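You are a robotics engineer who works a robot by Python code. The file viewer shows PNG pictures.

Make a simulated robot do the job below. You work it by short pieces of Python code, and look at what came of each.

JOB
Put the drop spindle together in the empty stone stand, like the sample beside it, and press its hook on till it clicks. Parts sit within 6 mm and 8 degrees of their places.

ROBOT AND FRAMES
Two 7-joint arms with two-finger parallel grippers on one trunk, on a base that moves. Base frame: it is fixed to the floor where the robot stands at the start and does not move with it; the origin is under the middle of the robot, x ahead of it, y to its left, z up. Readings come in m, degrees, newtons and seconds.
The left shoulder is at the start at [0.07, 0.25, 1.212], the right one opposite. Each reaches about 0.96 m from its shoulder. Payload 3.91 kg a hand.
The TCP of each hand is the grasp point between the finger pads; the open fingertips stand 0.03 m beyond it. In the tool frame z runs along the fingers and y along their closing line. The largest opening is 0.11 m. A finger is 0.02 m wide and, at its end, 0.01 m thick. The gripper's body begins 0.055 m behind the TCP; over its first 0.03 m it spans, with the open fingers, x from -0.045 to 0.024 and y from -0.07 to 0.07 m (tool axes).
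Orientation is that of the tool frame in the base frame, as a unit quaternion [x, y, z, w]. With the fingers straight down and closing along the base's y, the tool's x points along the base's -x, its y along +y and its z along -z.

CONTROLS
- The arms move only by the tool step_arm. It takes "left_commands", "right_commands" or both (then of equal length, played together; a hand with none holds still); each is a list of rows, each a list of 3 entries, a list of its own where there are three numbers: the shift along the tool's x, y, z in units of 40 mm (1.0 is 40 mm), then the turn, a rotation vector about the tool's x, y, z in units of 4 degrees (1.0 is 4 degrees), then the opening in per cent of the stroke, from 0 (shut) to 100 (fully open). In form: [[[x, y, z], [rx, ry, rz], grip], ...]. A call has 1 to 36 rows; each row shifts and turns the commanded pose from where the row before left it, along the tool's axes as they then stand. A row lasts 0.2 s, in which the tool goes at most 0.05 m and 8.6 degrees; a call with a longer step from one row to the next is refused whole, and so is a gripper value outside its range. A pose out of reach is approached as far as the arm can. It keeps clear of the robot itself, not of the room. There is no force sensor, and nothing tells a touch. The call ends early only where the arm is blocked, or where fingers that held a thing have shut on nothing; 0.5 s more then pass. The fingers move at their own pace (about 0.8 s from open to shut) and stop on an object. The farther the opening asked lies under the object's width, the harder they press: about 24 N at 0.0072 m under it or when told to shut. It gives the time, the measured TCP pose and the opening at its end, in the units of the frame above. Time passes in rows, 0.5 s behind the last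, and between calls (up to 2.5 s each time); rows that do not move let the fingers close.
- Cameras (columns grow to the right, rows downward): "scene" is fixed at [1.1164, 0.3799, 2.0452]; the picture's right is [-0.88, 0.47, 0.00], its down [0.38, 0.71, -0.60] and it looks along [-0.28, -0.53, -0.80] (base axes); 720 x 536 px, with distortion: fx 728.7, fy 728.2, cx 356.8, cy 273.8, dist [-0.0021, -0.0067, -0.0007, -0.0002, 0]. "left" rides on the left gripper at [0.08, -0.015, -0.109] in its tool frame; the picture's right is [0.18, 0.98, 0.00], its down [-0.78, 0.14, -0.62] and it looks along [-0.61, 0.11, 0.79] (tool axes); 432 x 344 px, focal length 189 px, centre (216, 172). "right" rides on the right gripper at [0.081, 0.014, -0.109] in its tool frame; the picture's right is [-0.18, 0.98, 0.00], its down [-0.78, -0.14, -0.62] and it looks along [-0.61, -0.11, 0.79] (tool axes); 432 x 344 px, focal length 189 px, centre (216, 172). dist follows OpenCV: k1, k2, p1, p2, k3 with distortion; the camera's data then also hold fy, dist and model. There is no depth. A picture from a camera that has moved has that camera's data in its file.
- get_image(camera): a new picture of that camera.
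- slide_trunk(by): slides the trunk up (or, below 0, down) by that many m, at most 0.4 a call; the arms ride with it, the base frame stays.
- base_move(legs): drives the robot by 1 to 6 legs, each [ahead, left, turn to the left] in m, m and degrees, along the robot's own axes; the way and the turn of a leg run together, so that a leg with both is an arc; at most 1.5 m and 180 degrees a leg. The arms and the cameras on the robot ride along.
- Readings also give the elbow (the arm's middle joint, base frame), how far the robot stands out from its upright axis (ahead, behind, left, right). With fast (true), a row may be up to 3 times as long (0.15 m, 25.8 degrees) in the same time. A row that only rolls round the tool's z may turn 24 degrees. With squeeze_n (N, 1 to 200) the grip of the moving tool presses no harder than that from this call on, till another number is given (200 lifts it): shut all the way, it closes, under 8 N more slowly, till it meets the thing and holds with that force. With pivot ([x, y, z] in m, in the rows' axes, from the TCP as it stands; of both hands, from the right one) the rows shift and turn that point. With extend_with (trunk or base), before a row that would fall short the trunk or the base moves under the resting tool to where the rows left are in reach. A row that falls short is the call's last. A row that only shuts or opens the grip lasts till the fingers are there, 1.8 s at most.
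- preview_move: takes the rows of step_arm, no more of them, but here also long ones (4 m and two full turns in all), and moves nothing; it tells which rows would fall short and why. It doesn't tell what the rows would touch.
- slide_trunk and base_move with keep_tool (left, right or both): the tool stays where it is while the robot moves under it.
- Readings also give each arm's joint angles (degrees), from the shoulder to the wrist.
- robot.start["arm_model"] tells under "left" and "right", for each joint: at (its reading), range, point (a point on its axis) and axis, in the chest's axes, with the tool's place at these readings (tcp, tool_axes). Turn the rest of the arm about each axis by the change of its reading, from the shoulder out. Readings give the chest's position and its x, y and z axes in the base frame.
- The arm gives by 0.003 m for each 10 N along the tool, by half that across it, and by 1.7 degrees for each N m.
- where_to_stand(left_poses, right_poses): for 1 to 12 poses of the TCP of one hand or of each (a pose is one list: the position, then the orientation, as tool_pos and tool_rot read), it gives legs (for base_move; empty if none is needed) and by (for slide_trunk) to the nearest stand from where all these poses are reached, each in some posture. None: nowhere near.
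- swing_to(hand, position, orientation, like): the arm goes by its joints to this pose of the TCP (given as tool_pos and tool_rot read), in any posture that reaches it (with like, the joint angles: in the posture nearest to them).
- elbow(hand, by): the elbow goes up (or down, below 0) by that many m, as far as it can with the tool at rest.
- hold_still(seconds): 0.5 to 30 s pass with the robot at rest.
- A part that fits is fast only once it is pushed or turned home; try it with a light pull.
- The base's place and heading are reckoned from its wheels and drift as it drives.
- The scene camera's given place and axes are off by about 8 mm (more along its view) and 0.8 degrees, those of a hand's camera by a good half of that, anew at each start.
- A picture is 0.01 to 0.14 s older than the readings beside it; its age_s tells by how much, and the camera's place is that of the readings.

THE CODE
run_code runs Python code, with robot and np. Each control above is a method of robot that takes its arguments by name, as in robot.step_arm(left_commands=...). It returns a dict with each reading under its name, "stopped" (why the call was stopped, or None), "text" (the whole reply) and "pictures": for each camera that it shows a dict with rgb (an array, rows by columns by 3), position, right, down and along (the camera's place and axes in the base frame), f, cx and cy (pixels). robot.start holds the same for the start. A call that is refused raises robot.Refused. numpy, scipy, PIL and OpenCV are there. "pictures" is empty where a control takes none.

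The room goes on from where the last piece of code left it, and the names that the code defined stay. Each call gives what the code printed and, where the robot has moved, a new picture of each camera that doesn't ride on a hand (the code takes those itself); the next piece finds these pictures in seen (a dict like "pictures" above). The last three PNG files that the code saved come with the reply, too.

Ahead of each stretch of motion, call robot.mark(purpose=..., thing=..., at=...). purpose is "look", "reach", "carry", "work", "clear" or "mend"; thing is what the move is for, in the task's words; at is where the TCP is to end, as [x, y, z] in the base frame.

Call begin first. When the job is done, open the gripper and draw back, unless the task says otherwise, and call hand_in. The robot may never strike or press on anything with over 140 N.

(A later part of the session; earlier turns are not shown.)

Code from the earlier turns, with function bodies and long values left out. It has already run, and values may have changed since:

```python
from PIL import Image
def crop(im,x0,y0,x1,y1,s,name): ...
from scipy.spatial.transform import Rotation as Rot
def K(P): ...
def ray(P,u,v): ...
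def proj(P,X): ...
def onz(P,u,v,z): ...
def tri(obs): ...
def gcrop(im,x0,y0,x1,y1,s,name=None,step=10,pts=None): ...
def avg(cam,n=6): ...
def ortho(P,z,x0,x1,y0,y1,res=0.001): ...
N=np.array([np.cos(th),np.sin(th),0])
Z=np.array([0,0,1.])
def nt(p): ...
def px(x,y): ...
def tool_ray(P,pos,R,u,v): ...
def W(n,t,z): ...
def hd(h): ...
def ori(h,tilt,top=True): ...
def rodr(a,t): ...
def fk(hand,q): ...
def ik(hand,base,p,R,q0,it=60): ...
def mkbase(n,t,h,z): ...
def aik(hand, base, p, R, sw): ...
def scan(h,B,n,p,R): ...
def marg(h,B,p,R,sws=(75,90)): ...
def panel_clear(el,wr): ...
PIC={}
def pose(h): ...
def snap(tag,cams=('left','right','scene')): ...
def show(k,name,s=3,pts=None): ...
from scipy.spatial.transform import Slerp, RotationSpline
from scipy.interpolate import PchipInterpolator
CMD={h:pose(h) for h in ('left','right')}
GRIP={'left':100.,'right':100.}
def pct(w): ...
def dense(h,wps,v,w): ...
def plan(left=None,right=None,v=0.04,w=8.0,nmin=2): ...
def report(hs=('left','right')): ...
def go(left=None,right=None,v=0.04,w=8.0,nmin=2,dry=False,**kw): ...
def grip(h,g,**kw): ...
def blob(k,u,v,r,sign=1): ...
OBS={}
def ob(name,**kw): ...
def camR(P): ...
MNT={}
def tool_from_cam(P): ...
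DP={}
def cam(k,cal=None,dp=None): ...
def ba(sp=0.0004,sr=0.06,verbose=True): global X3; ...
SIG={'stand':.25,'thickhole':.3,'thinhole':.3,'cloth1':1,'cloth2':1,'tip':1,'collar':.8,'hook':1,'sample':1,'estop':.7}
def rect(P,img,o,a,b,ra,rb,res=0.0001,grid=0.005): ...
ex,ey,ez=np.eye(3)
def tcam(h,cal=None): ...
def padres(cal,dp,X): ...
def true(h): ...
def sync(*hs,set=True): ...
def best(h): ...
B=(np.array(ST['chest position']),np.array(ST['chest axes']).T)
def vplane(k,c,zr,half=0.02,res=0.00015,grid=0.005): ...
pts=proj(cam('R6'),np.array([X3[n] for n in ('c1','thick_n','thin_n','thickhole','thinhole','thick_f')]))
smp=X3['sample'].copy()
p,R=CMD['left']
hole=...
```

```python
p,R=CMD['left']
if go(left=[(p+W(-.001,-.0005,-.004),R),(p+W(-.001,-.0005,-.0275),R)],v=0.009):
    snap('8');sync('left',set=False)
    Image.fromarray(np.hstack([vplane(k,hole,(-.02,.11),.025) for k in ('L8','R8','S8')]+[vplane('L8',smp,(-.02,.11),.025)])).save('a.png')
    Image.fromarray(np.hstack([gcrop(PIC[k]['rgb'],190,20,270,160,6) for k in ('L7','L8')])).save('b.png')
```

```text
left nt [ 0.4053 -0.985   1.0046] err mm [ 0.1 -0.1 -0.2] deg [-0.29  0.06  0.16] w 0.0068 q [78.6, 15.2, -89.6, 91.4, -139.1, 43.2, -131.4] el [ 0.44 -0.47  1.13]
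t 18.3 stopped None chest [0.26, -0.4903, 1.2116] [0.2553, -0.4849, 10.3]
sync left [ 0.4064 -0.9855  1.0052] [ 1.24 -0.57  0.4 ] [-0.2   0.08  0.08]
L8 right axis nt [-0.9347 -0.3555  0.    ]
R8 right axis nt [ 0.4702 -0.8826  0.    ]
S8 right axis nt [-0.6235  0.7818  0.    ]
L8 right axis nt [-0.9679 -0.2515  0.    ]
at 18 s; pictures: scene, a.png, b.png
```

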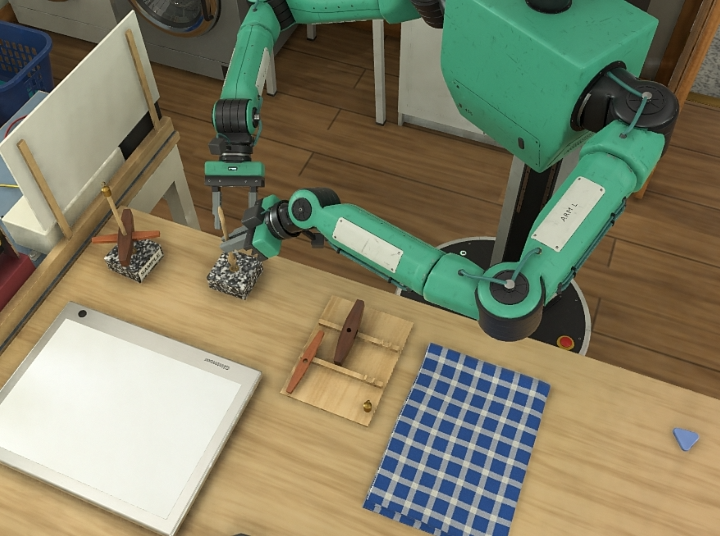

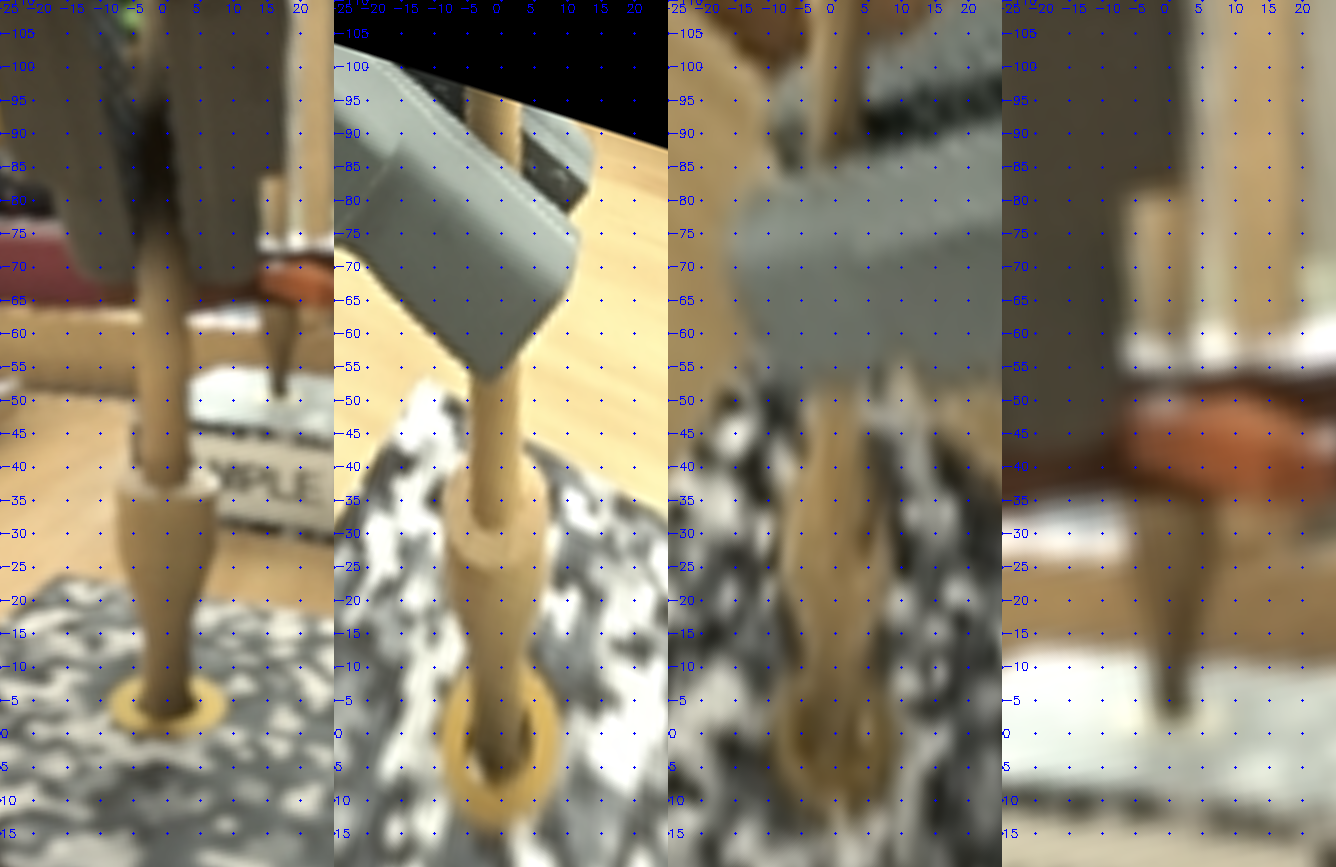

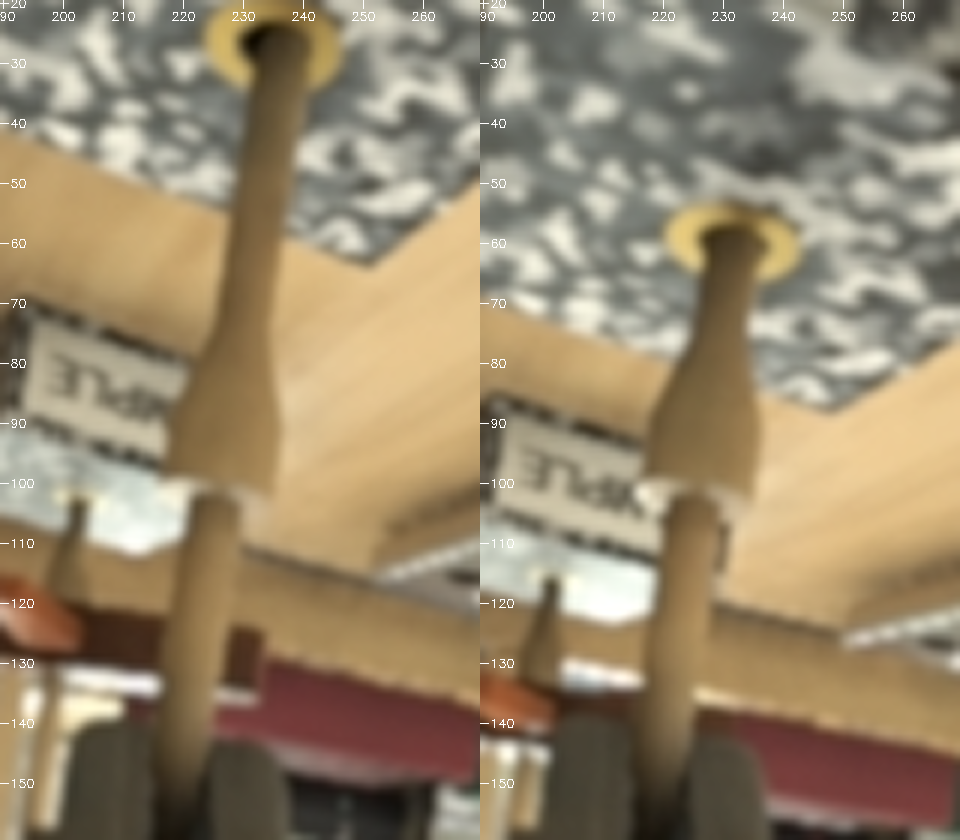

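```python
def frame(a):
    a=a/np.linalg.norm(a);b=np.cross(Z,a);b/=np.linalg.norm(b);return np.array([a,b,np.cross(a,b)]).T
Fk=frame(X3['thick_f']-X3['thick_n']);Fn=frame(X3['thin_f']-X3['thin_n'])
ck=X3['thickhole'].copy();cn=X3['thinhole'].copy()
for F in (Fk,Fn): a=nt(F[:,0]);print(np.degrees(np.arctan2(a[1],a[0])),np.degrees(np.arcsin(a[2])))
Image.fromarray(np.vstack([rect(cam(k),PIC[k]['rgb'],c,F[:,0],-F[:,1],(-.075,.075),(-.022,.022),res=.00012) for k,c,F in (('L5',ck,Fk),('L3',cn,Fn),('S8',cn,Fn))])).save('a.png')
Image.fromarray(np.vstack([rect(cam(k),PIC[k]['rgb'],c+s*F[:,1],F[:,0],-F[:,2],(-.075,.075),(-.008,.03),res=.00012) for k,c,F,s in (('R8',ck,Fk,-.014),('L5',ck,Fk,.014),('L5',cn,Fn,.009))])).save('b.png')
```

```text
2.2297377021115365 -8.684566648798066
-4.718663563283797 -9.053858743022484
at 18 s; pictures: a.png, b.png
```

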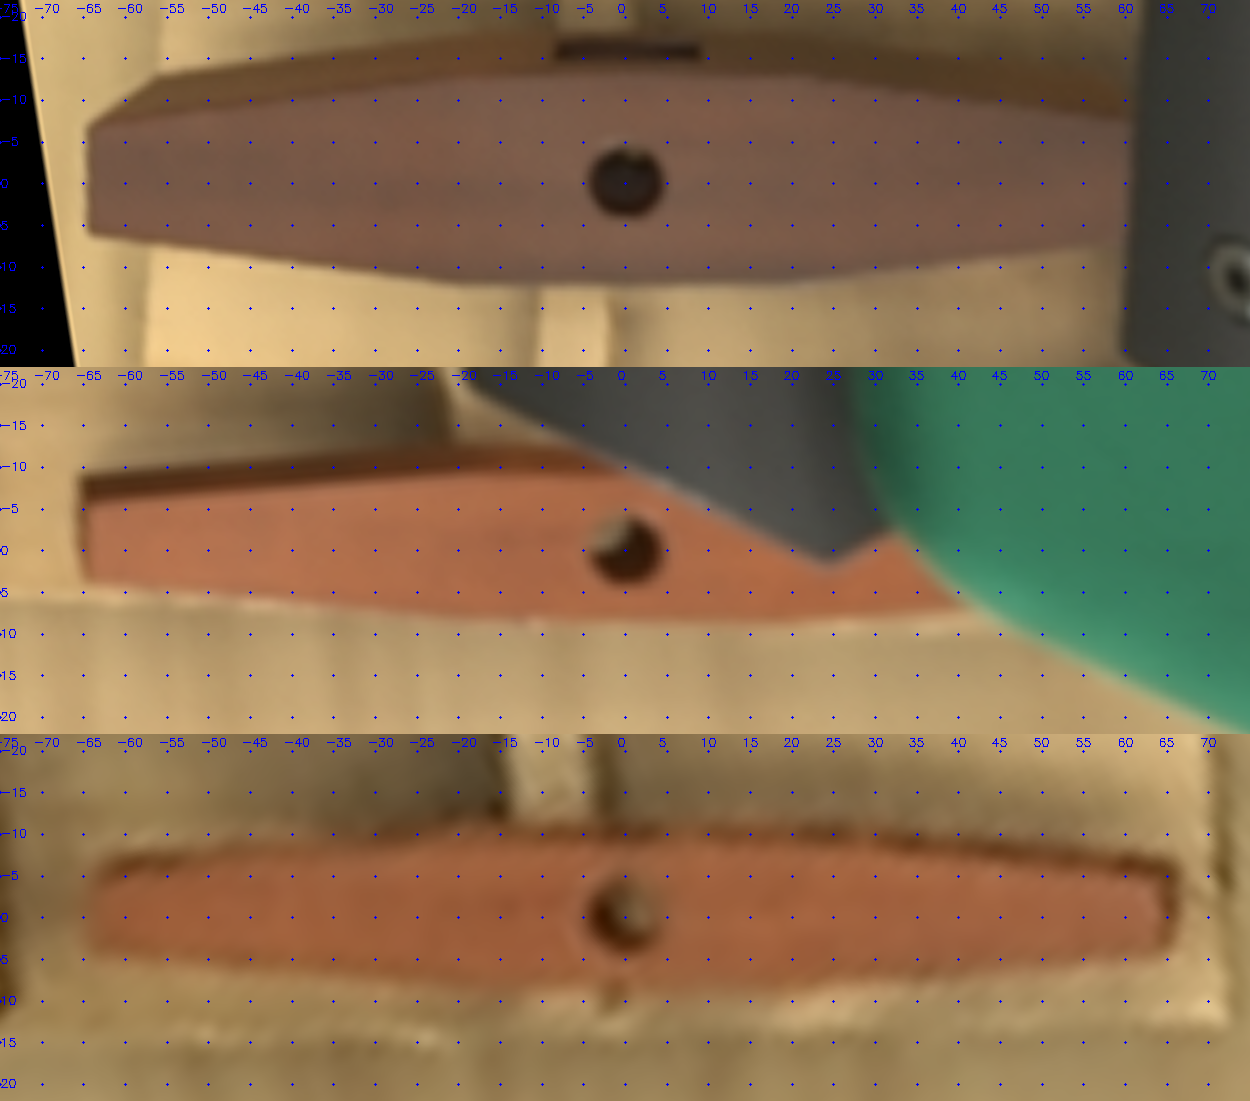

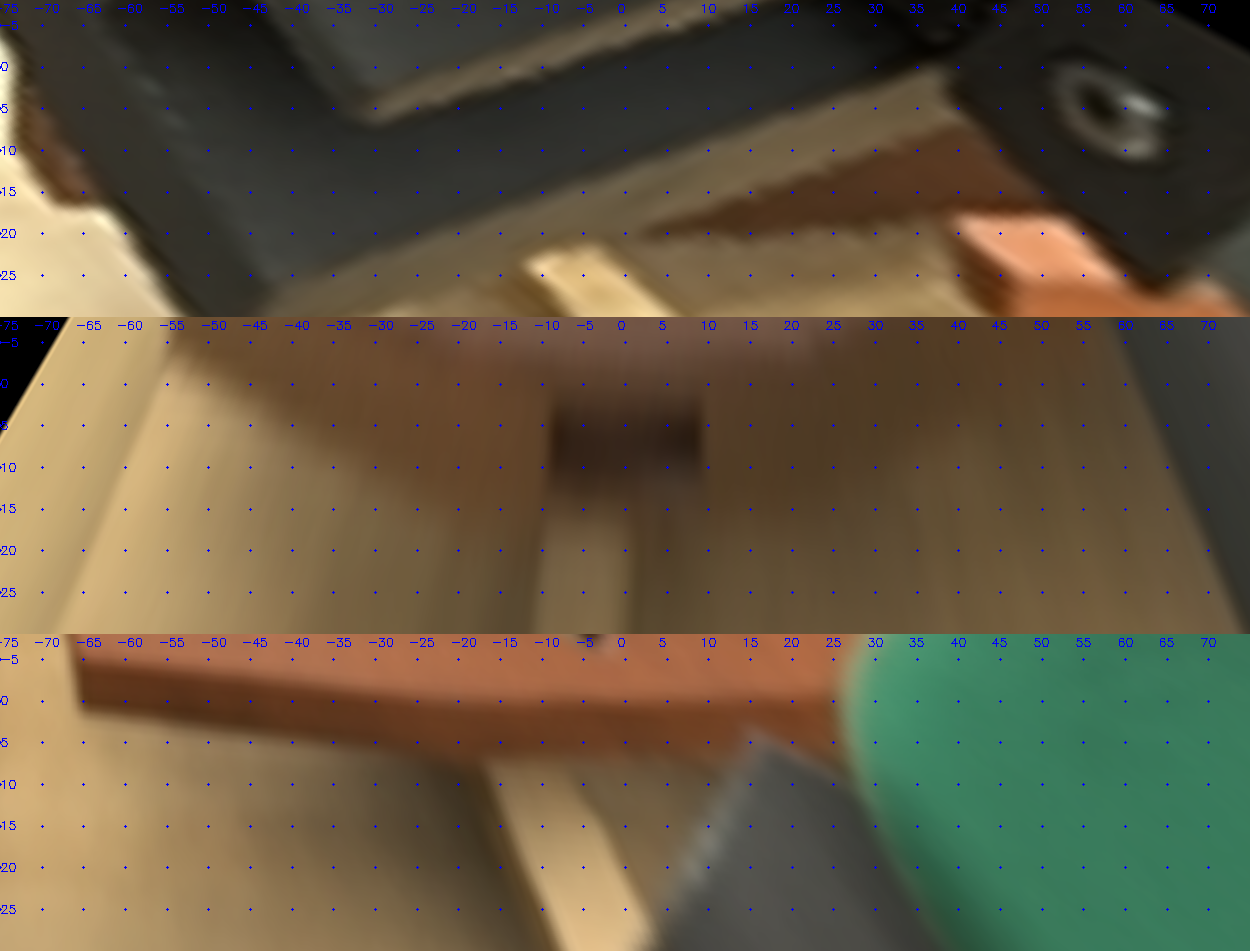

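```python
Image.fromarray(np.vstack([rect(cam(k),PIC[k]['rgb'],c+s*F[:,1],F[:,0],-F[:,2],(-.075,.075),(-.008,.03),res=.00012) for k,c,F,s in (('R6',ck,Fk,-.0127),('L0',ck,Fk,.0127),('R6',cn,Fn,-.0087))])).save('b.png')
```

```text
at 18 s; pictures: b.png
```

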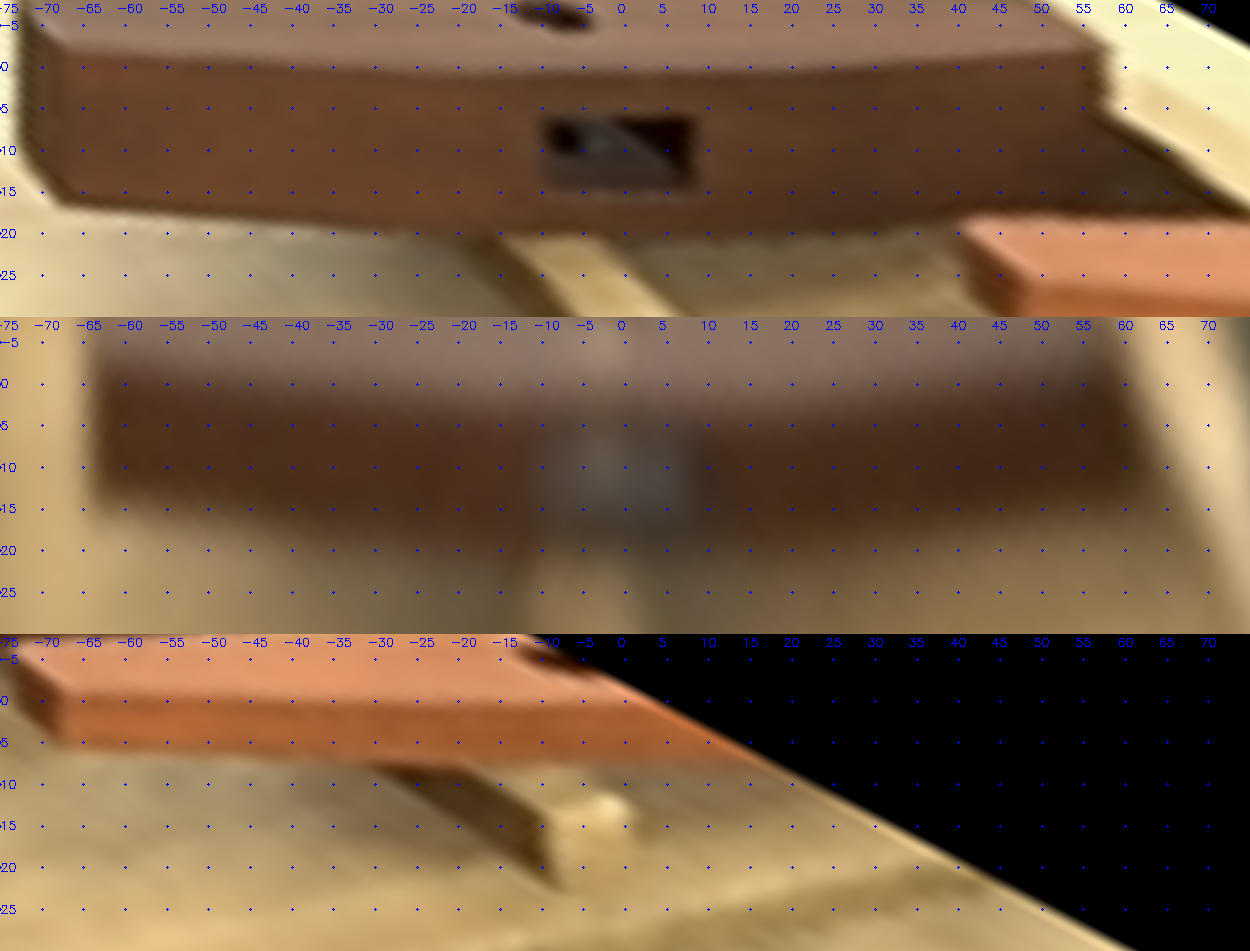

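```python
def loc(t):
    a=np.radians(t);z=np.array([np.sin(a),0,-np.cos(a)]);x=np.array([np.cos(a),0,np.sin(a)]);return np.array([x,np.cross(z,x),z]).T
FC=np.array([.01,0,.0293])
Rgn=Fn@loc(45);pgn=cn+Fn@[-.034,0.0005,-.0075]-Rgn@FC
print(nt(pgn),nt(pgn+Rgn@[-.01,0,.0293]))
p0,R0c=CMD['left']
pre=pgn+0.035*Z-0.01*N
sl=Slerp([0,1],Rot.from_matrix([R0c@rodr(ez,np.pi),Rgn]))
pw=p0-0.04*R0c[:,2]
pos=PchipInterpolator([0,.3,.65,1],np.array([pw,W(.415,-.86,1.05),W(.455,-.795,1.015),pre]))
wl=[(pw,R0c,pct(.032))]+[(pos(s),sl(s).as_matrix()@rodr(ez,np.pi*(1-s)),pct(.032)) for s in np.linspace(0,1,9)[1:]]
GRIP['left']=pct(.032)
out,path=plan(wl,w=8.4)
for p,R in list(zip(*path['left'][:2]))[::2]: print(np.round(nt(p+R@FC),3),np.round(nt(p+R@MNT['left'][0]),3),np.round(aik('left',B,p,R,88)[0]))
go(wl,w=8.4,dry=True)
a=nt(onz(cam('S8'),122,260,.969)-onz(cam('S8'),126,208.5,.969));print('sample thick',np.degrees(np.arctan2(a[1],a[0])))
a=nt(onz(cam('S8'),137.5,273,.913)-onz(cam('S8'),160,245,.913));print('sample stand',np.degrees(np.arctan2(a[1],a[0])))
```

```text
[ 0.4812 -0.7836  0.9161] [ 0.4903 -0.7843  0.8865]
[ 0.406 -0.992  0.988] [ 0.352 -0.847  1.01 ] [  82.   16.  -93.   93. -138.   42. -129.]
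[ 0.402 -0.948  1.012] [ 0.333 -0.81   1.037] [  84.   22.  -91.  102. -139.   48. -118.]
[ 0.404 -0.931  1.017] [ 0.313 -0.81   1.052] [  84.   23.  -91.  105. -139.   53. -100.]
[ 0.407 -0.912  1.022] [ 0.299 -0.81   1.069] [  85.   24.  -91.  107. -140.   58.  -83.]
[ 0.413 -0.891  1.026] [ 0.293 -0.812  1.086] [  85.   26.  -90.  110. -140.   63.  -66.]
[ 0.422 -0.875  1.026] [ 0.298 -0.819  1.101] [  85.   27.  -90.  111. -140.   67.  -50.]
[ 0.432 -0.86   1.025] [ 0.31  -0.826  1.115] [  85.   28.  -90.  112. -139.   70.  -34.]
[ 0.444 -0.845  1.019] [ 0.329 -0.829  1.123] [  85.   29.  -90.  113. -139.   73.  -18.]
[ 0.455 -0.831  1.011] [ 0.353 -0.831  1.129] [  84.   30.  -90.  113. -139.   76.   -2.]
[ 0.465 -0.82   1.003] [ 0.378 -0.83   1.131] [  84.   30.  -91.  112. -139.   79.   14.]
[ 0.473 -0.812  0.993] [ 0.403 -0.827  1.132] [  83.   29.  -91.  111. -139.   82.   30.]
[ 0.48  -0.806  0.983] [ 0.426 -0.82   1.129] [  83.   28.  -92.  110. -139.   85.   47.]
[ 0.486 -0.799  0.971] [ 0.446 -0.808  1.122] [  82.   27.  -92.  108. -138.   88.   63.]
[ 0.491 -0.793  0.958] [ 0.461 -0.793  1.111] [  81.   25.  -93.  105. -137.   90.   79.]
[ 0.495 -0.788  0.943] [ 0.47  -0.778  1.096] [  81.   24.  -93.  103. -137.   93.   95.]
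[ 0.496 -0.786  0.933] [ 0.473 -0.769  1.086] [  80.   23.  -94.  101. -136.   94.  104.]
PREVIEW [31] every row is in reach
sample thick 29.40065464153978
sample stand -3.255963112962832
at 18 s; pictures: scene
```

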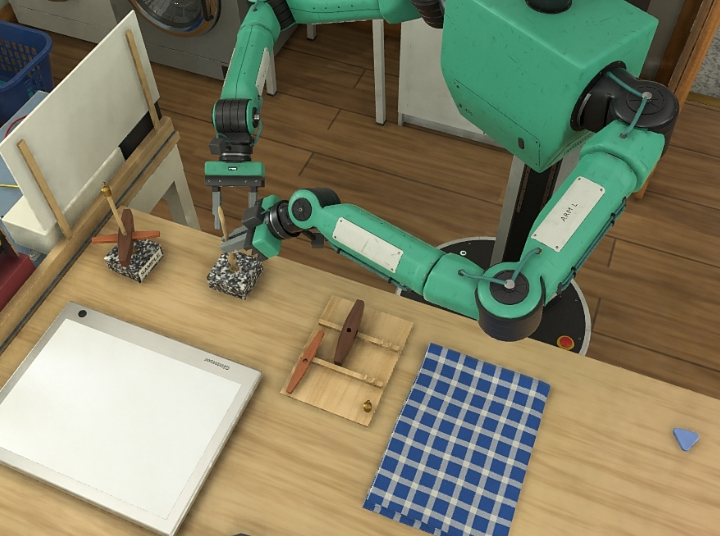

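```python
robot.mark(purpose='clear',thing='spindle shaft',at=p0.tolist())
grip('left',pct(.032))
snap('9',('left','right','scene'))
robot.mark(purpose='reach',thing='thin arm of the spindle',at=pgn.tolist())
if go(wl,w=8.4):
    snap('10');sync('left','right',set=False);show('L10','a.png')
    Image.fromarray(np.vstack([rect(cam(k),PIC[k]['rgb'],c,F[:,0],-F[:,1],(-.075,.075),(-.022,.022),res=.00012) for k,c,F in (('L10',ck,Fk),('L10',cn,Fn))])).save('b.png')
    Image.fromarray(np.hstack([vplane(k,hole,(-.02,.2),.025,res=.00022,grid=.01) for k in ('L8','L9','R9','R10','S10','L10')])).save('c.png')
```

```text
left nt [ 0.4071 -0.9844  1.0037] err mm [ 1.9  0.5 -1.1] deg [-0.37  0.19  0.21] w 0.0317 q [78.5, 15.3, -89.6, 91.2, -139.1, 43.0, -131.5] el [ 0.44 -0.47  1.13]
t 18.9 stopped None chest [0.2602, -0.4901, 1.2115] [0.2553, -0.4849, 10.3]
left nt [ 0.471  -0.7843  0.948 ] err mm [-0.2 -0.8 -3.1] deg [-0.27  0.14  0.28] w 0.0317 q [72.9, 23.0, -85.1, 101.8, -141.3, 98.2, 99.9] el [ 0.45 -0.41  1.1 ]
t 25.5 stopped None chest [0.26, -0.4901, 1.2111] [0.2553, -0.4849, 10.3]
sync left [ 0.471  -0.7841  0.9495] [-0.16 -0.49 -1.63] [-0.3   0.02  0.24]
sync right [ 0.3197 -1.037   0.9649] [-0.33 -1.96 -0.13] [0.01 0.06 0.37]
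L8 right axis nt [-0.9347 -0.3555  0.    ]
L9 right axis nt [-0.9374 -0.3482  0.    ]
R9 right axis nt [ 0.4713 -0.882   0.    ]
R10 right axis nt [ 0.4717 -0.8818  0.    ]
S10 right axis nt [-0.6235  0.7818  0.    ]
L10 right axis nt [-0.9613  0.2756  0.    ]
at 26 s; pictures: scene, a.png, b.png, c.png
```

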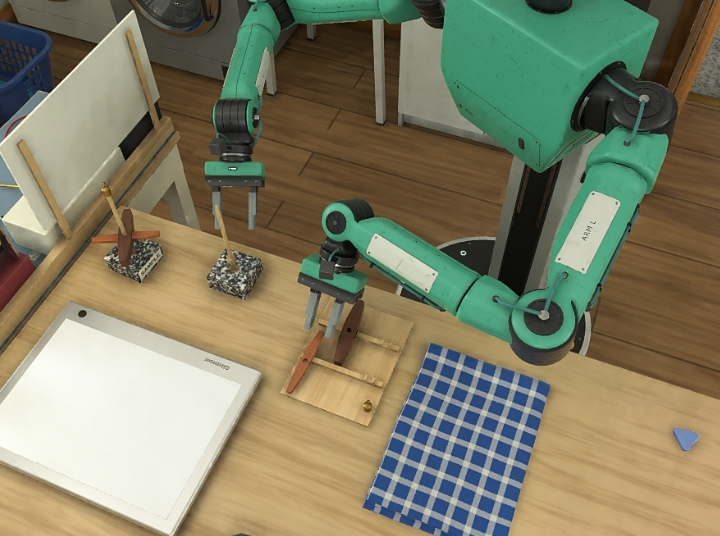

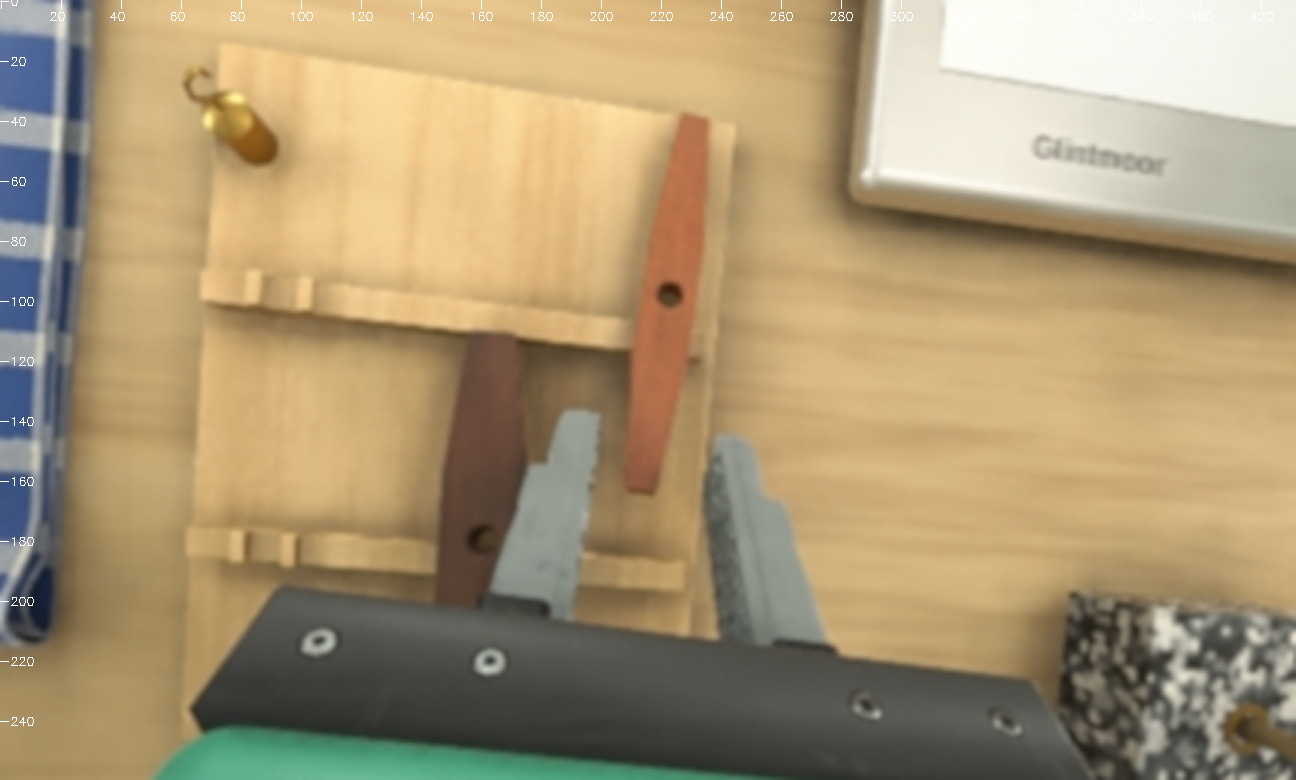

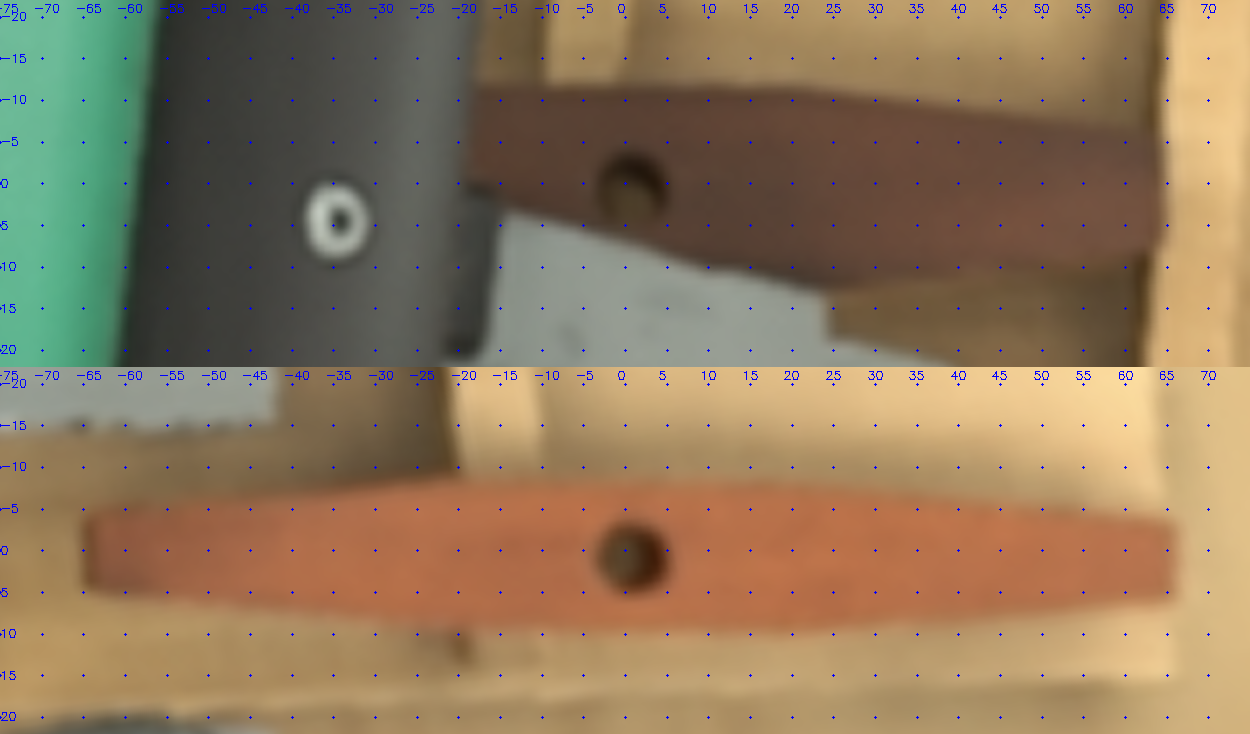

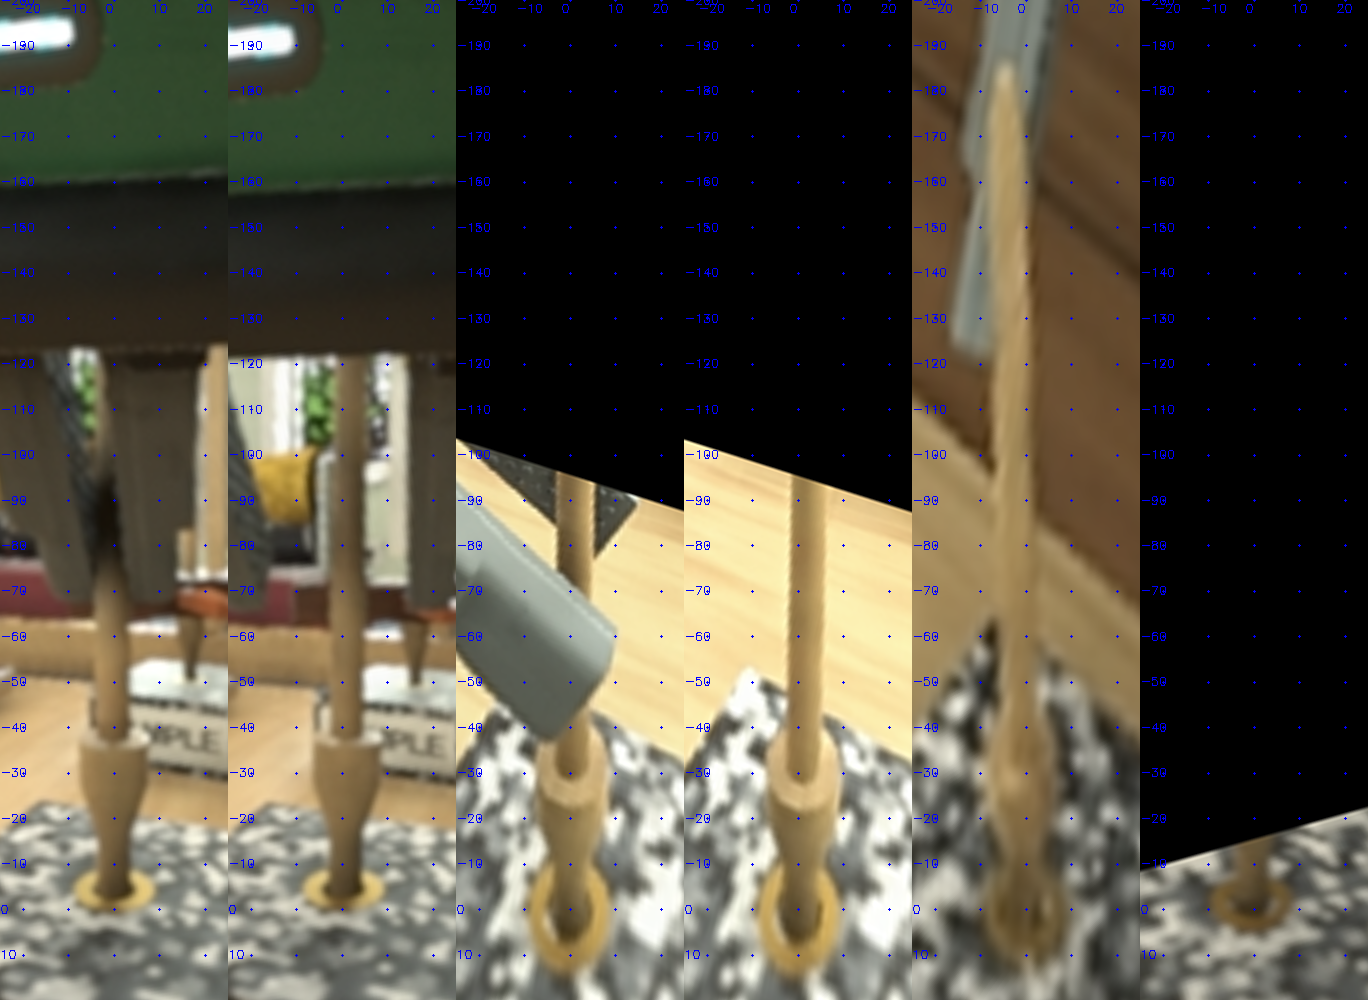

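```python
C=cam('L10')
def pp(C,X): return tuple(proj(C,X)[0])
ob('thinhole',L10=pp(C,cn+Fn@[.0011,-.0009,0]));ob('thin_f',L10=pp(C,cn+Fn@[.066,-.0013,0]));ob('thin_n',L10=pp(C,cn+Fn@[-.0637,-.0004,0]))
ob('thickhole',L10=pp(C,ck+Fk@[.0009,-.0007,0]));ob('thick_f',L10=pp(C,ck+Fk@[.065,-.0008,0]))
ob('c3',L10=(73,14));ob('c4',L10=(244.7,41.3),S1=(280,391.7));ob('s_fl',L10=(373.5,197));SIG['s_fl']=1
ob('stand',L10=pp(C,hole+.002*Z),L8=pp(cam('L8'),hole+.004*Z))
del OBS['s_fl']['L10']
ba(sp=0.0007,sr=0.08)
def refined(k):
    C=cam(k);t=tcam(C['cam']);Rc=np.array([C['right'],C['down'],C['along']]).T;Mt=np.array([t['right'],t['down'],t['along']]).T
    R=Rc@Mt.T;return C['position']-R@t['position'],R
print(nt(refined('L10')[0]))
for k in DP: print(k,np.round(1000*nt(refined(k)[0]-tool_from_cam(PIC[k])[0]),1),np.round(1000*nt(PIC[k]['tp']-tool_from_cam(PIC[k])[0]),1))
```

```text
left [ 0.1 -3.2 -1.2 -1.7 -4.2 -4.1] +- [0.3 0.5 0.6 2.1 1.8 1.6]
right [ 0.9  3.  -4.2 -3.5 -1.4 -1.5] +- [0.4 0.7 0.6 2.5 2.  1.7]
scene [-22.4  -5.9  -5.1  -7.   -9.5  11.6] +- [5.6 6.1 4.1 4.3 4.1 2.4]
base [10.5 -6.6 -6.8] +- [2.1 4.8 5.5]
cost 32.36230912931843 140
stand [ 0.4095 -1.0007  0.915 ] [0.5 0.5 0.6] {'S1': [0.1, -0.1], 'L1': [-0.1, -0.0], 'R1': [-0.0, 0.1], 'R2': [0.0, -0.1], 'R6': [0.0, 0.0], 'L10': [0.0, -0.1], 'L8': [-0.0, -0.1]}
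thickhole [ 0.4597 -0.7375  0.9148] [0.4 0.4 0.8] {'S1': [0.1, -0.0], 'L1': [0.1, 0.1], 'L2': [-0.1, -0.0], 'L0': [0.2, -0.2], 'L3': [0.1, 0.1], 'R6': [0.2, -0.2], 'L5': [-0.1, -0.1], 'L10': [-0.0, 0.1]}
thinhole [ 0.5414 -0.7895  0.9013] [0.5 0.4 1. ] {'S1': [0.0, 0.2], 'L1': [0.1, -0.1], 'L2': [0.1, -0.1], 'L3': [-0.1, 0.0], 'L5': [-0.0, -0.0], 'L10': [0.0, -0.1]}
c1 [ 0.3793 -0.8064  0.8838] [0.4 0.6 0.8] {'S1': [-0.3, -0.4], 'L1': [-0.4, 0.1], 'L2': [0.2, -0.0], 'L3': [0.2, 0.0], 'R6': [-0.1, -0.0], 'L5': [-0.0, 0.1]}
c2 [ 0.3819 -0.6367  0.8842] [0.7 0.6 1.3] {'S1': [0.4, -0.1], 'L1': [-0.1, -0.3], 'L2': [0.1, -0.1], 'L0': [-0.3, 0.5], 'L3': [-0.4, -0.2], 'L5': [0.2, 0.4]}
c3 [ 0.6108 -0.6411  0.8834] [0.7 0.9 1.2] {'S1': [0.3, -0.1], 'L1': [0.1, 0.3], 'L10': [0.1, 0.0]}
s_nl [ 0.3715 -0.961   0.9154] [0.6 0.8 1.1] {'S1': [-0.7, 0.3], 'R1': [0.1, -0.3], 'R2': [-0.1, 0.7], 'R6': [-0.4, -0.4]}
s_nr [ 0.3695 -1.0403  0.9125] [0.8 0.8 1.5] {'S1': [0.2, 0.3], 'L1': [-0.4, -0.7], 'R2': [0.5, -0.2]}
s_fr [ 0.4486 -1.0403  0.9141] [0.7 0.7 1. ] {'S1': [0.4, -0.0], 'L1': [0.0, 0.2], 'R2': [0.0, -0.0], 'R6': [0.1, 0.0]}
s_fl [ 0.4496 -0.9607  0.9143] [1.1 1.5 2.1] {'L1': [0.1, -0.2], 'R1': [-0.4, 0.6], 'R2': [-0.3, -0.2], 'R6': [0.0, -0.0]}
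s_nlb [ 0.3702 -0.9603  0.8801] [0.7 0.8 1.5] {'L1': [0.1, 0.2], 'R1': [0.3, 0.1], 'R2': [-0.0, 0.4]}
thick_n [ 0.3955 -0.7399  0.9239] [0.4 0.5 0.8] {'L2': [-0.1, -0.2], 'L1': [-0.2, 0.4], 'S1': [0.1, 0.4], 'L3': [0.0, -0.1], 'R6': [-0.1, 0.1], 'L5': [0.1, 0.1]}
thick_f [ 0.5231 -0.7351  0.9045] [0.5 0.6 1. ] {'L1': [1.0, -0.1], 'S1': [-0.7, -0.2], 'R6': [-0.1, 0.2], 'L10': [0.0, -0.1]}
thin_n [ 0.4776 -0.7838  0.9102] [0.4 0.4 0.9] {'L2': [-0.4, 0.5], 'L1': [-0.2, 0.2], 'S1': [0.3, 0.4], 'L3': [0.0, -0.2], 'R6': [-0.1, 0.1], 'L10': [-0.1, 0.2]}
thin_f [ 0.6047 -0.7948  0.8911] [0.9 0.6 1.3] {'L1': [0.2, 0.2], 'S1': [-0.4, -0.1], 'L10': [-0.2, 0.1]}
tip [ 0.3689 -0.6655  0.8959] [1.4 1.2 4. ] {'L2': [0.3, 0.0], 'L1': [-0.3, 0.1]}
collar [ 0.4345 -0.6662  0.8978] [0.8 0.7 2.8] {'L2': [0.1, 0.0], 'L1': [0.3, -0.4], 'S1': [-0.1, -0.4], 'L3': [-0.2, 0.3]}
cloth1 [ 0.4147 -0.5933  0.8867] [1.1 1.1 2.4] {'S1': [-0.2, -0.5], 'L0': [-0.0, -0.6], 'L1': [0.1, 0.1], 'L2': [0.0, 0.5]}
cloth2 [ 0.7424 -0.5949  0.8802] [1.7 1.6 2.4] {'S1': [0.2, 0.3], 'L0': [-0.6, 0.5], 'L1': [0.4, -0.5], 'R0': [-0.3, 0.2]}
estop [-0.0845 -0.3169  0.2806] [7.4 2.7 9.2] {'S1': [-0.1, 0.1], 'L2': [-0.2, 0.3], 'R2': [-0.6, 0.2]}
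hook [ 0.5815 -0.6533  0.8928] [1.6 1.7 3.3] {'S1': [-0.1, -0.0], 'L1': [0.1, -0.1]}
sample [ 0.4472 -1.2105  0.9141] [2.3 1.1 2.1] {'L1': [-0.2, 0.1], 'R2': [-0.4, -0.8], 'L6': [0.0, -0.4], 'R6': [0.5, 0.1]}
c4 [ 0.6077 -0.81    0.8848] [0.9 0.7 1.3] {'L10': [-0.2, 0.0], 'S1': [-0.3, -0.1]}
[ 0.4709 -0.7837  0.9493]
L0 [  1.8 -15.1  -0.2] [ 0.5  0.7 -0.1]
L1 [-0.3 -0.   0.7] [-0.2  0.2  1.2]
L10 [-0.1  0.3 -0.1] [-0.  -0.3 -1.5]
L2 [-0.2 -0.3  0.1] [-0.6 -0.6 -1.7]
L3 [ 0.1 -0.2 -0.2] [ 0.3 -0.8 -1. ]
L5 [ 0.3 -0.5 -0.1] [ 0.4 -0.1 -1.7]
L6 [-0.   0.  -0.1] [-2.   0.3  0.3]
L8 [-0.6  0.4 -1.5] [-1.1  0.5 -0.6]
R0 [ -0.4 -12.7  -0. ] [-0.7 -0.7 -0.6]
R1 [0.2 0.2 0.3] [ 0.8 -0.9 -0.3]
R2 [ 0.2 -0.1 -0. ] [ 0.4 -0.6  1.8]
R6 [0.5 0.2 0.8] [-0.3  0.8  0.8]
at 26 s; pictures: none, as the robot has not moved
```

```python
Fk=frame(X3['thick_f']-X3['thick_n']);Fn=frame(X3['thin_f']-X3['thin_n'])
ck=X3['thickhole']-.0003*Z;cn=X3['thinhole']-.0003*Z;hole=X3['stand'].copy()
Rgn=Fn@loc(45);pgn=cn+Fn@[-.034,0,-.008]-Rgn@FC
print(nt(pgn),nt(pgn+Rgn@[-.01,0,.0293]))
CMD['left']=refined('L10')
if go(left=[(pgn,Rgn,pct(.028))],v=0.018):
    snap('11',('left',));sync('left',set=False)
    grip('left',0)
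    snap('12',('left',));sync('left',set=False)
    Image.fromarray(np.vstack([rect(cam(k),PIC[k]['rgb'],cn,Fn[:,0],-Fn[:,1],(-.075,.075),(-.022,.022),res=.00012) for k in ('L11','L12')])).save('b.png');show('L12','a.png')
```

```text
[ 0.4813 -0.7843  0.9157] [ 0.4907 -0.7851  0.8862]
left nt [ 0.4826 -0.7851  0.9157] err mm [ 1.3 -0.8 -0. ] deg [ 0.2   0.18 -0.19] w 0.0289 q [70.8, 23.1, -86.9, 99.0, -144.1, 94.6, 99.1] el [ 0.45 -0.41  1.09]
t 26.7 stopped None chest [0.2599, -0.4899, 1.2112] [0.2553, -0.4849, 10.3]
sync left [ 0.4832 -0.7848  0.9169] [ 1.87 -0.5   1.23] [ 0.23  0.13 -0.11]
left nt [ 0.4826 -0.7854  0.9158] err mm [ 1.3 -1.1  0.1] deg [ 0.23  0.16 -0.29] w 0.0143 q [70.8, 23.0, -86.9, 98.9, -144.0, 94.6, 99.0] el [ 0.45 -0.41  1.09]
t 27.3 stopped None chest [0.2599, -0.4898, 1.2112] [0.2553, -0.4849, 10.3]
sync left [ 0.4832 -0.7851  0.917 ] [ 1.91 -0.82  1.32] [ 0.3   0.16 -0.12]
at 27 s; pictures: scene, b.png, a.png
```

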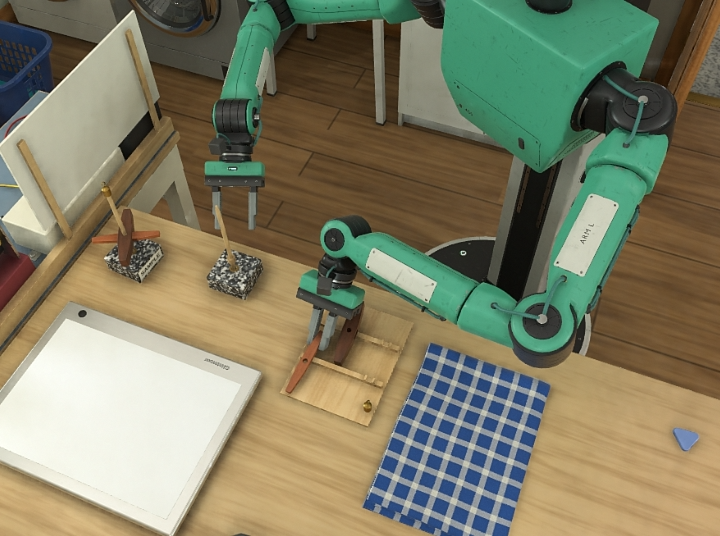

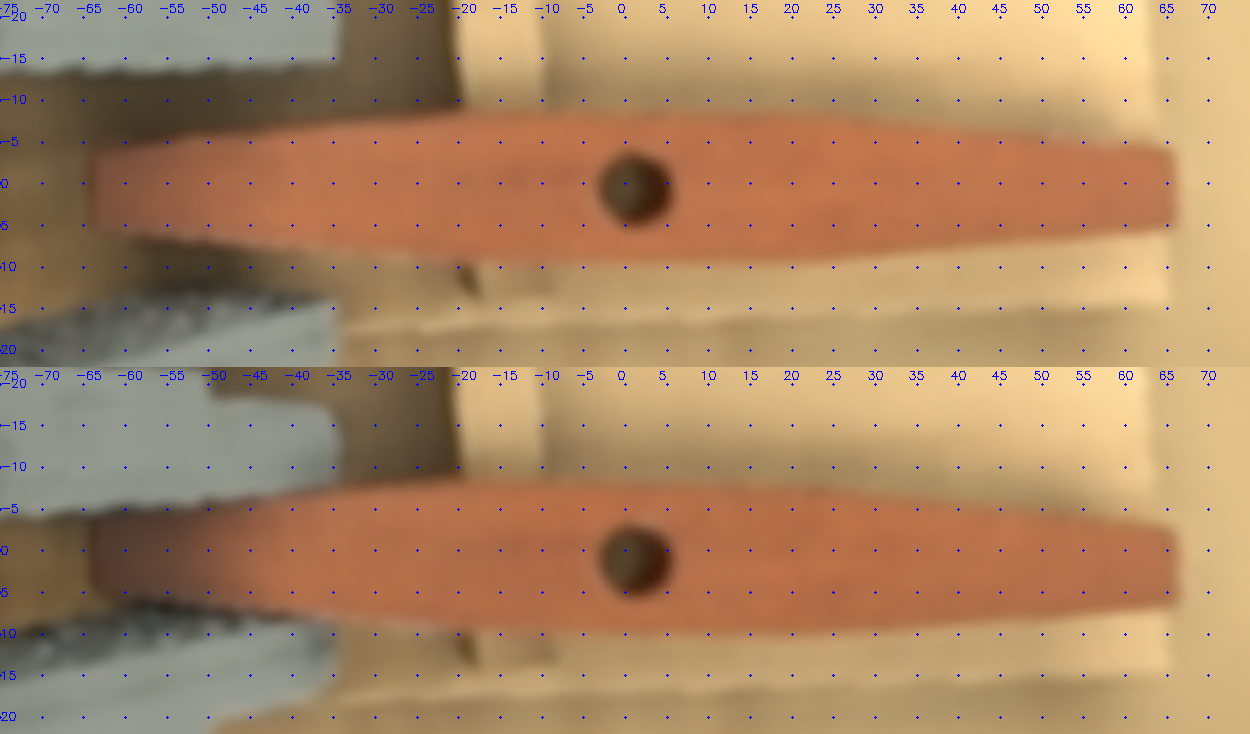

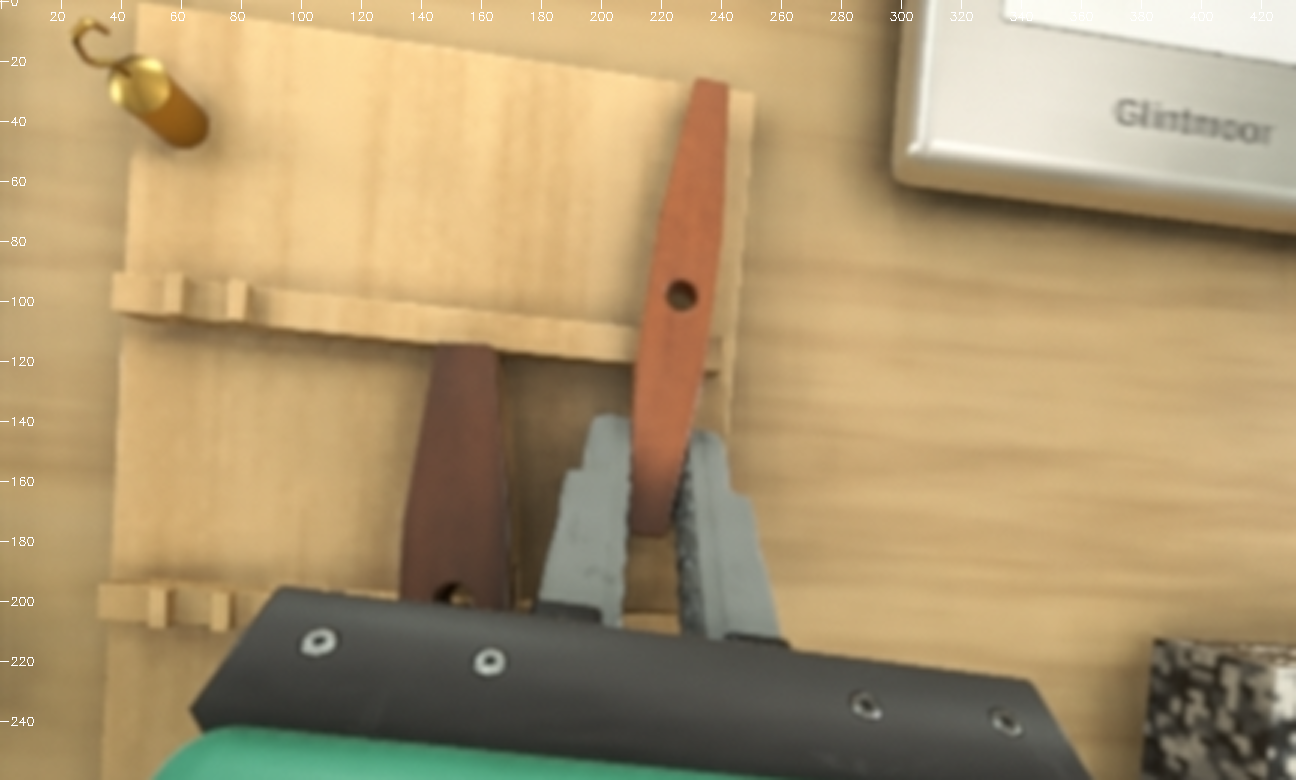

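```python
p,R=tool_from_cam(PIC['L12'])
THIN=(R.T@(cn+Fn@[.0012,-.0013,0]-p),R.T@Fn@rodr(ez,np.radians(-.7)))
print(THIN)
Rgk=Fk@loc(42);pgk=ck+Fk@[-.0135,0,-.012]-Rgk@FC
p0,R0c=CMD['left']
wl=[(p0+0.045*Z,R0c),(W(.48,-.60,1.0),ori(-35,45))]
prek=pgk+0.035*Z-0.012*N
wr=[(W(.32,-.93,.975),ori(14,44),pct(.05)),(prek,Rgk,pct(.046))]
out,path=plan(wl,wr)
for p,R,p2,R2_ in zip(*path['left'][:2],*path['right'][:2]): print(np.round(nt(p+R@(THIN[0]+THIN[1]@[.065,0,-.008])),3),np.round(aik('left',B,p,R,82)[0]),np.round(nt(p),3),np.round(nt(p2+R2_@FC),3),np.round(aik('right',B,p2,R2_,85)[0]))
go(wl,wr,dry=True)
for c in [(.47,-.80,.99),(.47,-.78,.99),(.49,-.79,.99)]:
  for h in (25,31,38):
    c0=W(*c);print(c,h,np.round(aik('left',B,c0-.145*hd(h-90)+.01*Z,ori(h-90,45),82)[0]),np.round(aik('right',B,c0-.04*hd(h),ori(h,42),85)[0]))
```

```text
(array([0.0383, 0.0006, 0.0483]), array([[ 0.7094,  0.004 ,  0.7048],
       [ 0.0109, -0.9999, -0.0052],
       [ 0.7047,  0.0113, -0.7094]]))
[ 0.603 -0.796  0.893] [  73.   23.  -89.   99. -142.   94.  100.] [ 0.481 -0.784  0.926] [ 0.345 -1.012  0.955] [  64.   60.  -76.  111. -107.   37.    2.]
[ 0.603 -0.796  0.917] [  75.   23.  -87.  100. -140.   96.  100.] [ 0.481 -0.784  0.95 ] [ 0.342 -0.982  0.959] [  66.   59.  -78.  115. -115.   40.   14.]
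[ 0.603 -0.794  0.944] [  77.   25.  -86.  104. -140.   96.   97.] [ 0.481 -0.775  0.975] [ 0.343 -0.945  0.961] [  69.   55.  -81.  119. -123.   45.   26.]
[ 0.601 -0.781  0.958] [  76.   31.  -85.  110. -141.   93.   92.] [ 0.481 -0.75   0.986] [ 0.351 -0.909  0.96 ] [  72.   50.  -85.  121. -129.   51.   37.]
[ 0.598 -0.764  0.967] [  75.   36.  -84.  115. -143.   90.   88.] [ 0.481 -0.722  0.992] [ 0.361 -0.874  0.959] [  74.   44.  -87.  121. -132.   57.   45.]
[ 0.595 -0.745  0.974] [  74.   42.  -83.  120. -144.   87.   83.] [ 0.481 -0.693  0.996] [ 0.374 -0.839  0.956] [  76.   37.  -89.  120. -133.   62.   52.]
[ 0.591 -0.724  0.979] [  71.   48.  -81.  125. -145.   83.   79.] [ 0.48  -0.664  0.998] [ 0.389 -0.805  0.952] [  77.   31.  -90.  117. -134.   66.   58.]
[ 0.587 -0.702  0.983] [  68.   54.  -78.  128. -146.   78.   74.] [ 0.48  -0.634  1.   ] [ 0.407 -0.773  0.947] [  78.   24.  -91.  113. -133.   69.   62.]
[ 0.584 -0.682  0.985] [  65.   59.  -75.  131. -146.   75.   70.] [ 0.48  -0.611  1.   ] [ 0.424 -0.749  0.942] [  79.   19.  -92.  109. -132.   71.   64.]
[ 0.583 -0.674  0.985] [  63.   61.  -73.  132. -146.   73.   68.] [ 0.48 -0.6   1.  ] [ 0.433 -0.738  0.94 ] [  79.   16.  -92.  107. -132.   72.   65.]
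PREVIEW [10, 10] every row is in reach
(0.47, -0.8, 0.99) 25 [  66.   56.  -77.  132. -135.   59.   46.] [  79.   29.  -88.  104. -118.   50.   26.]
(0.47, -0.8, 0.99) 31 [  68.   53.  -80.  134. -142.   65.   57.] [  79.   30.  -88.  102. -110.   47.   15.]
(0.47, -0.8, 0.99) 38 [  70.   48.  -84.  135. -147.   74.   68.] [  79.   30.  -87.   99. -101.   46.    1.]
(0.47, -0.78, 0.99) 25 [  64.   60.  -75.  134. -135.   58.   44.] [  79.   27.  -89.  104. -120.   50.   30.]
(0.47, -0.78, 0.99) 31 [  66.   57.  -78.  136. -141.   64.   55.] [  79.   28.  -88.  102. -113.   48.   19.]
(0.47, -0.78, 0.99) 38 [  69.   52.  -82.  138. -147.   73.   67.] [  79.   28.  -88.   99. -103.   46.    5.]
(0.49, -0.79, 0.99) 25 [  65.   59.  -75.  130. -133.   56.   42.] [  79.   26.  -88.  100. -117.   49.   26.]
(0.49, -0.79, 0.99) 31 [  67.   56.  -78.  132. -139.   63.   53.] [  79.   27.  -88.   98. -110.   47.   15.]
(0.49, -0.79, 0.99) 38 [  69.   51.  -82.  134. -145.   71.   65.] [  79.   27.  -88.   95. -100.   46.    1.]
at 27 s; pictures: scene
```

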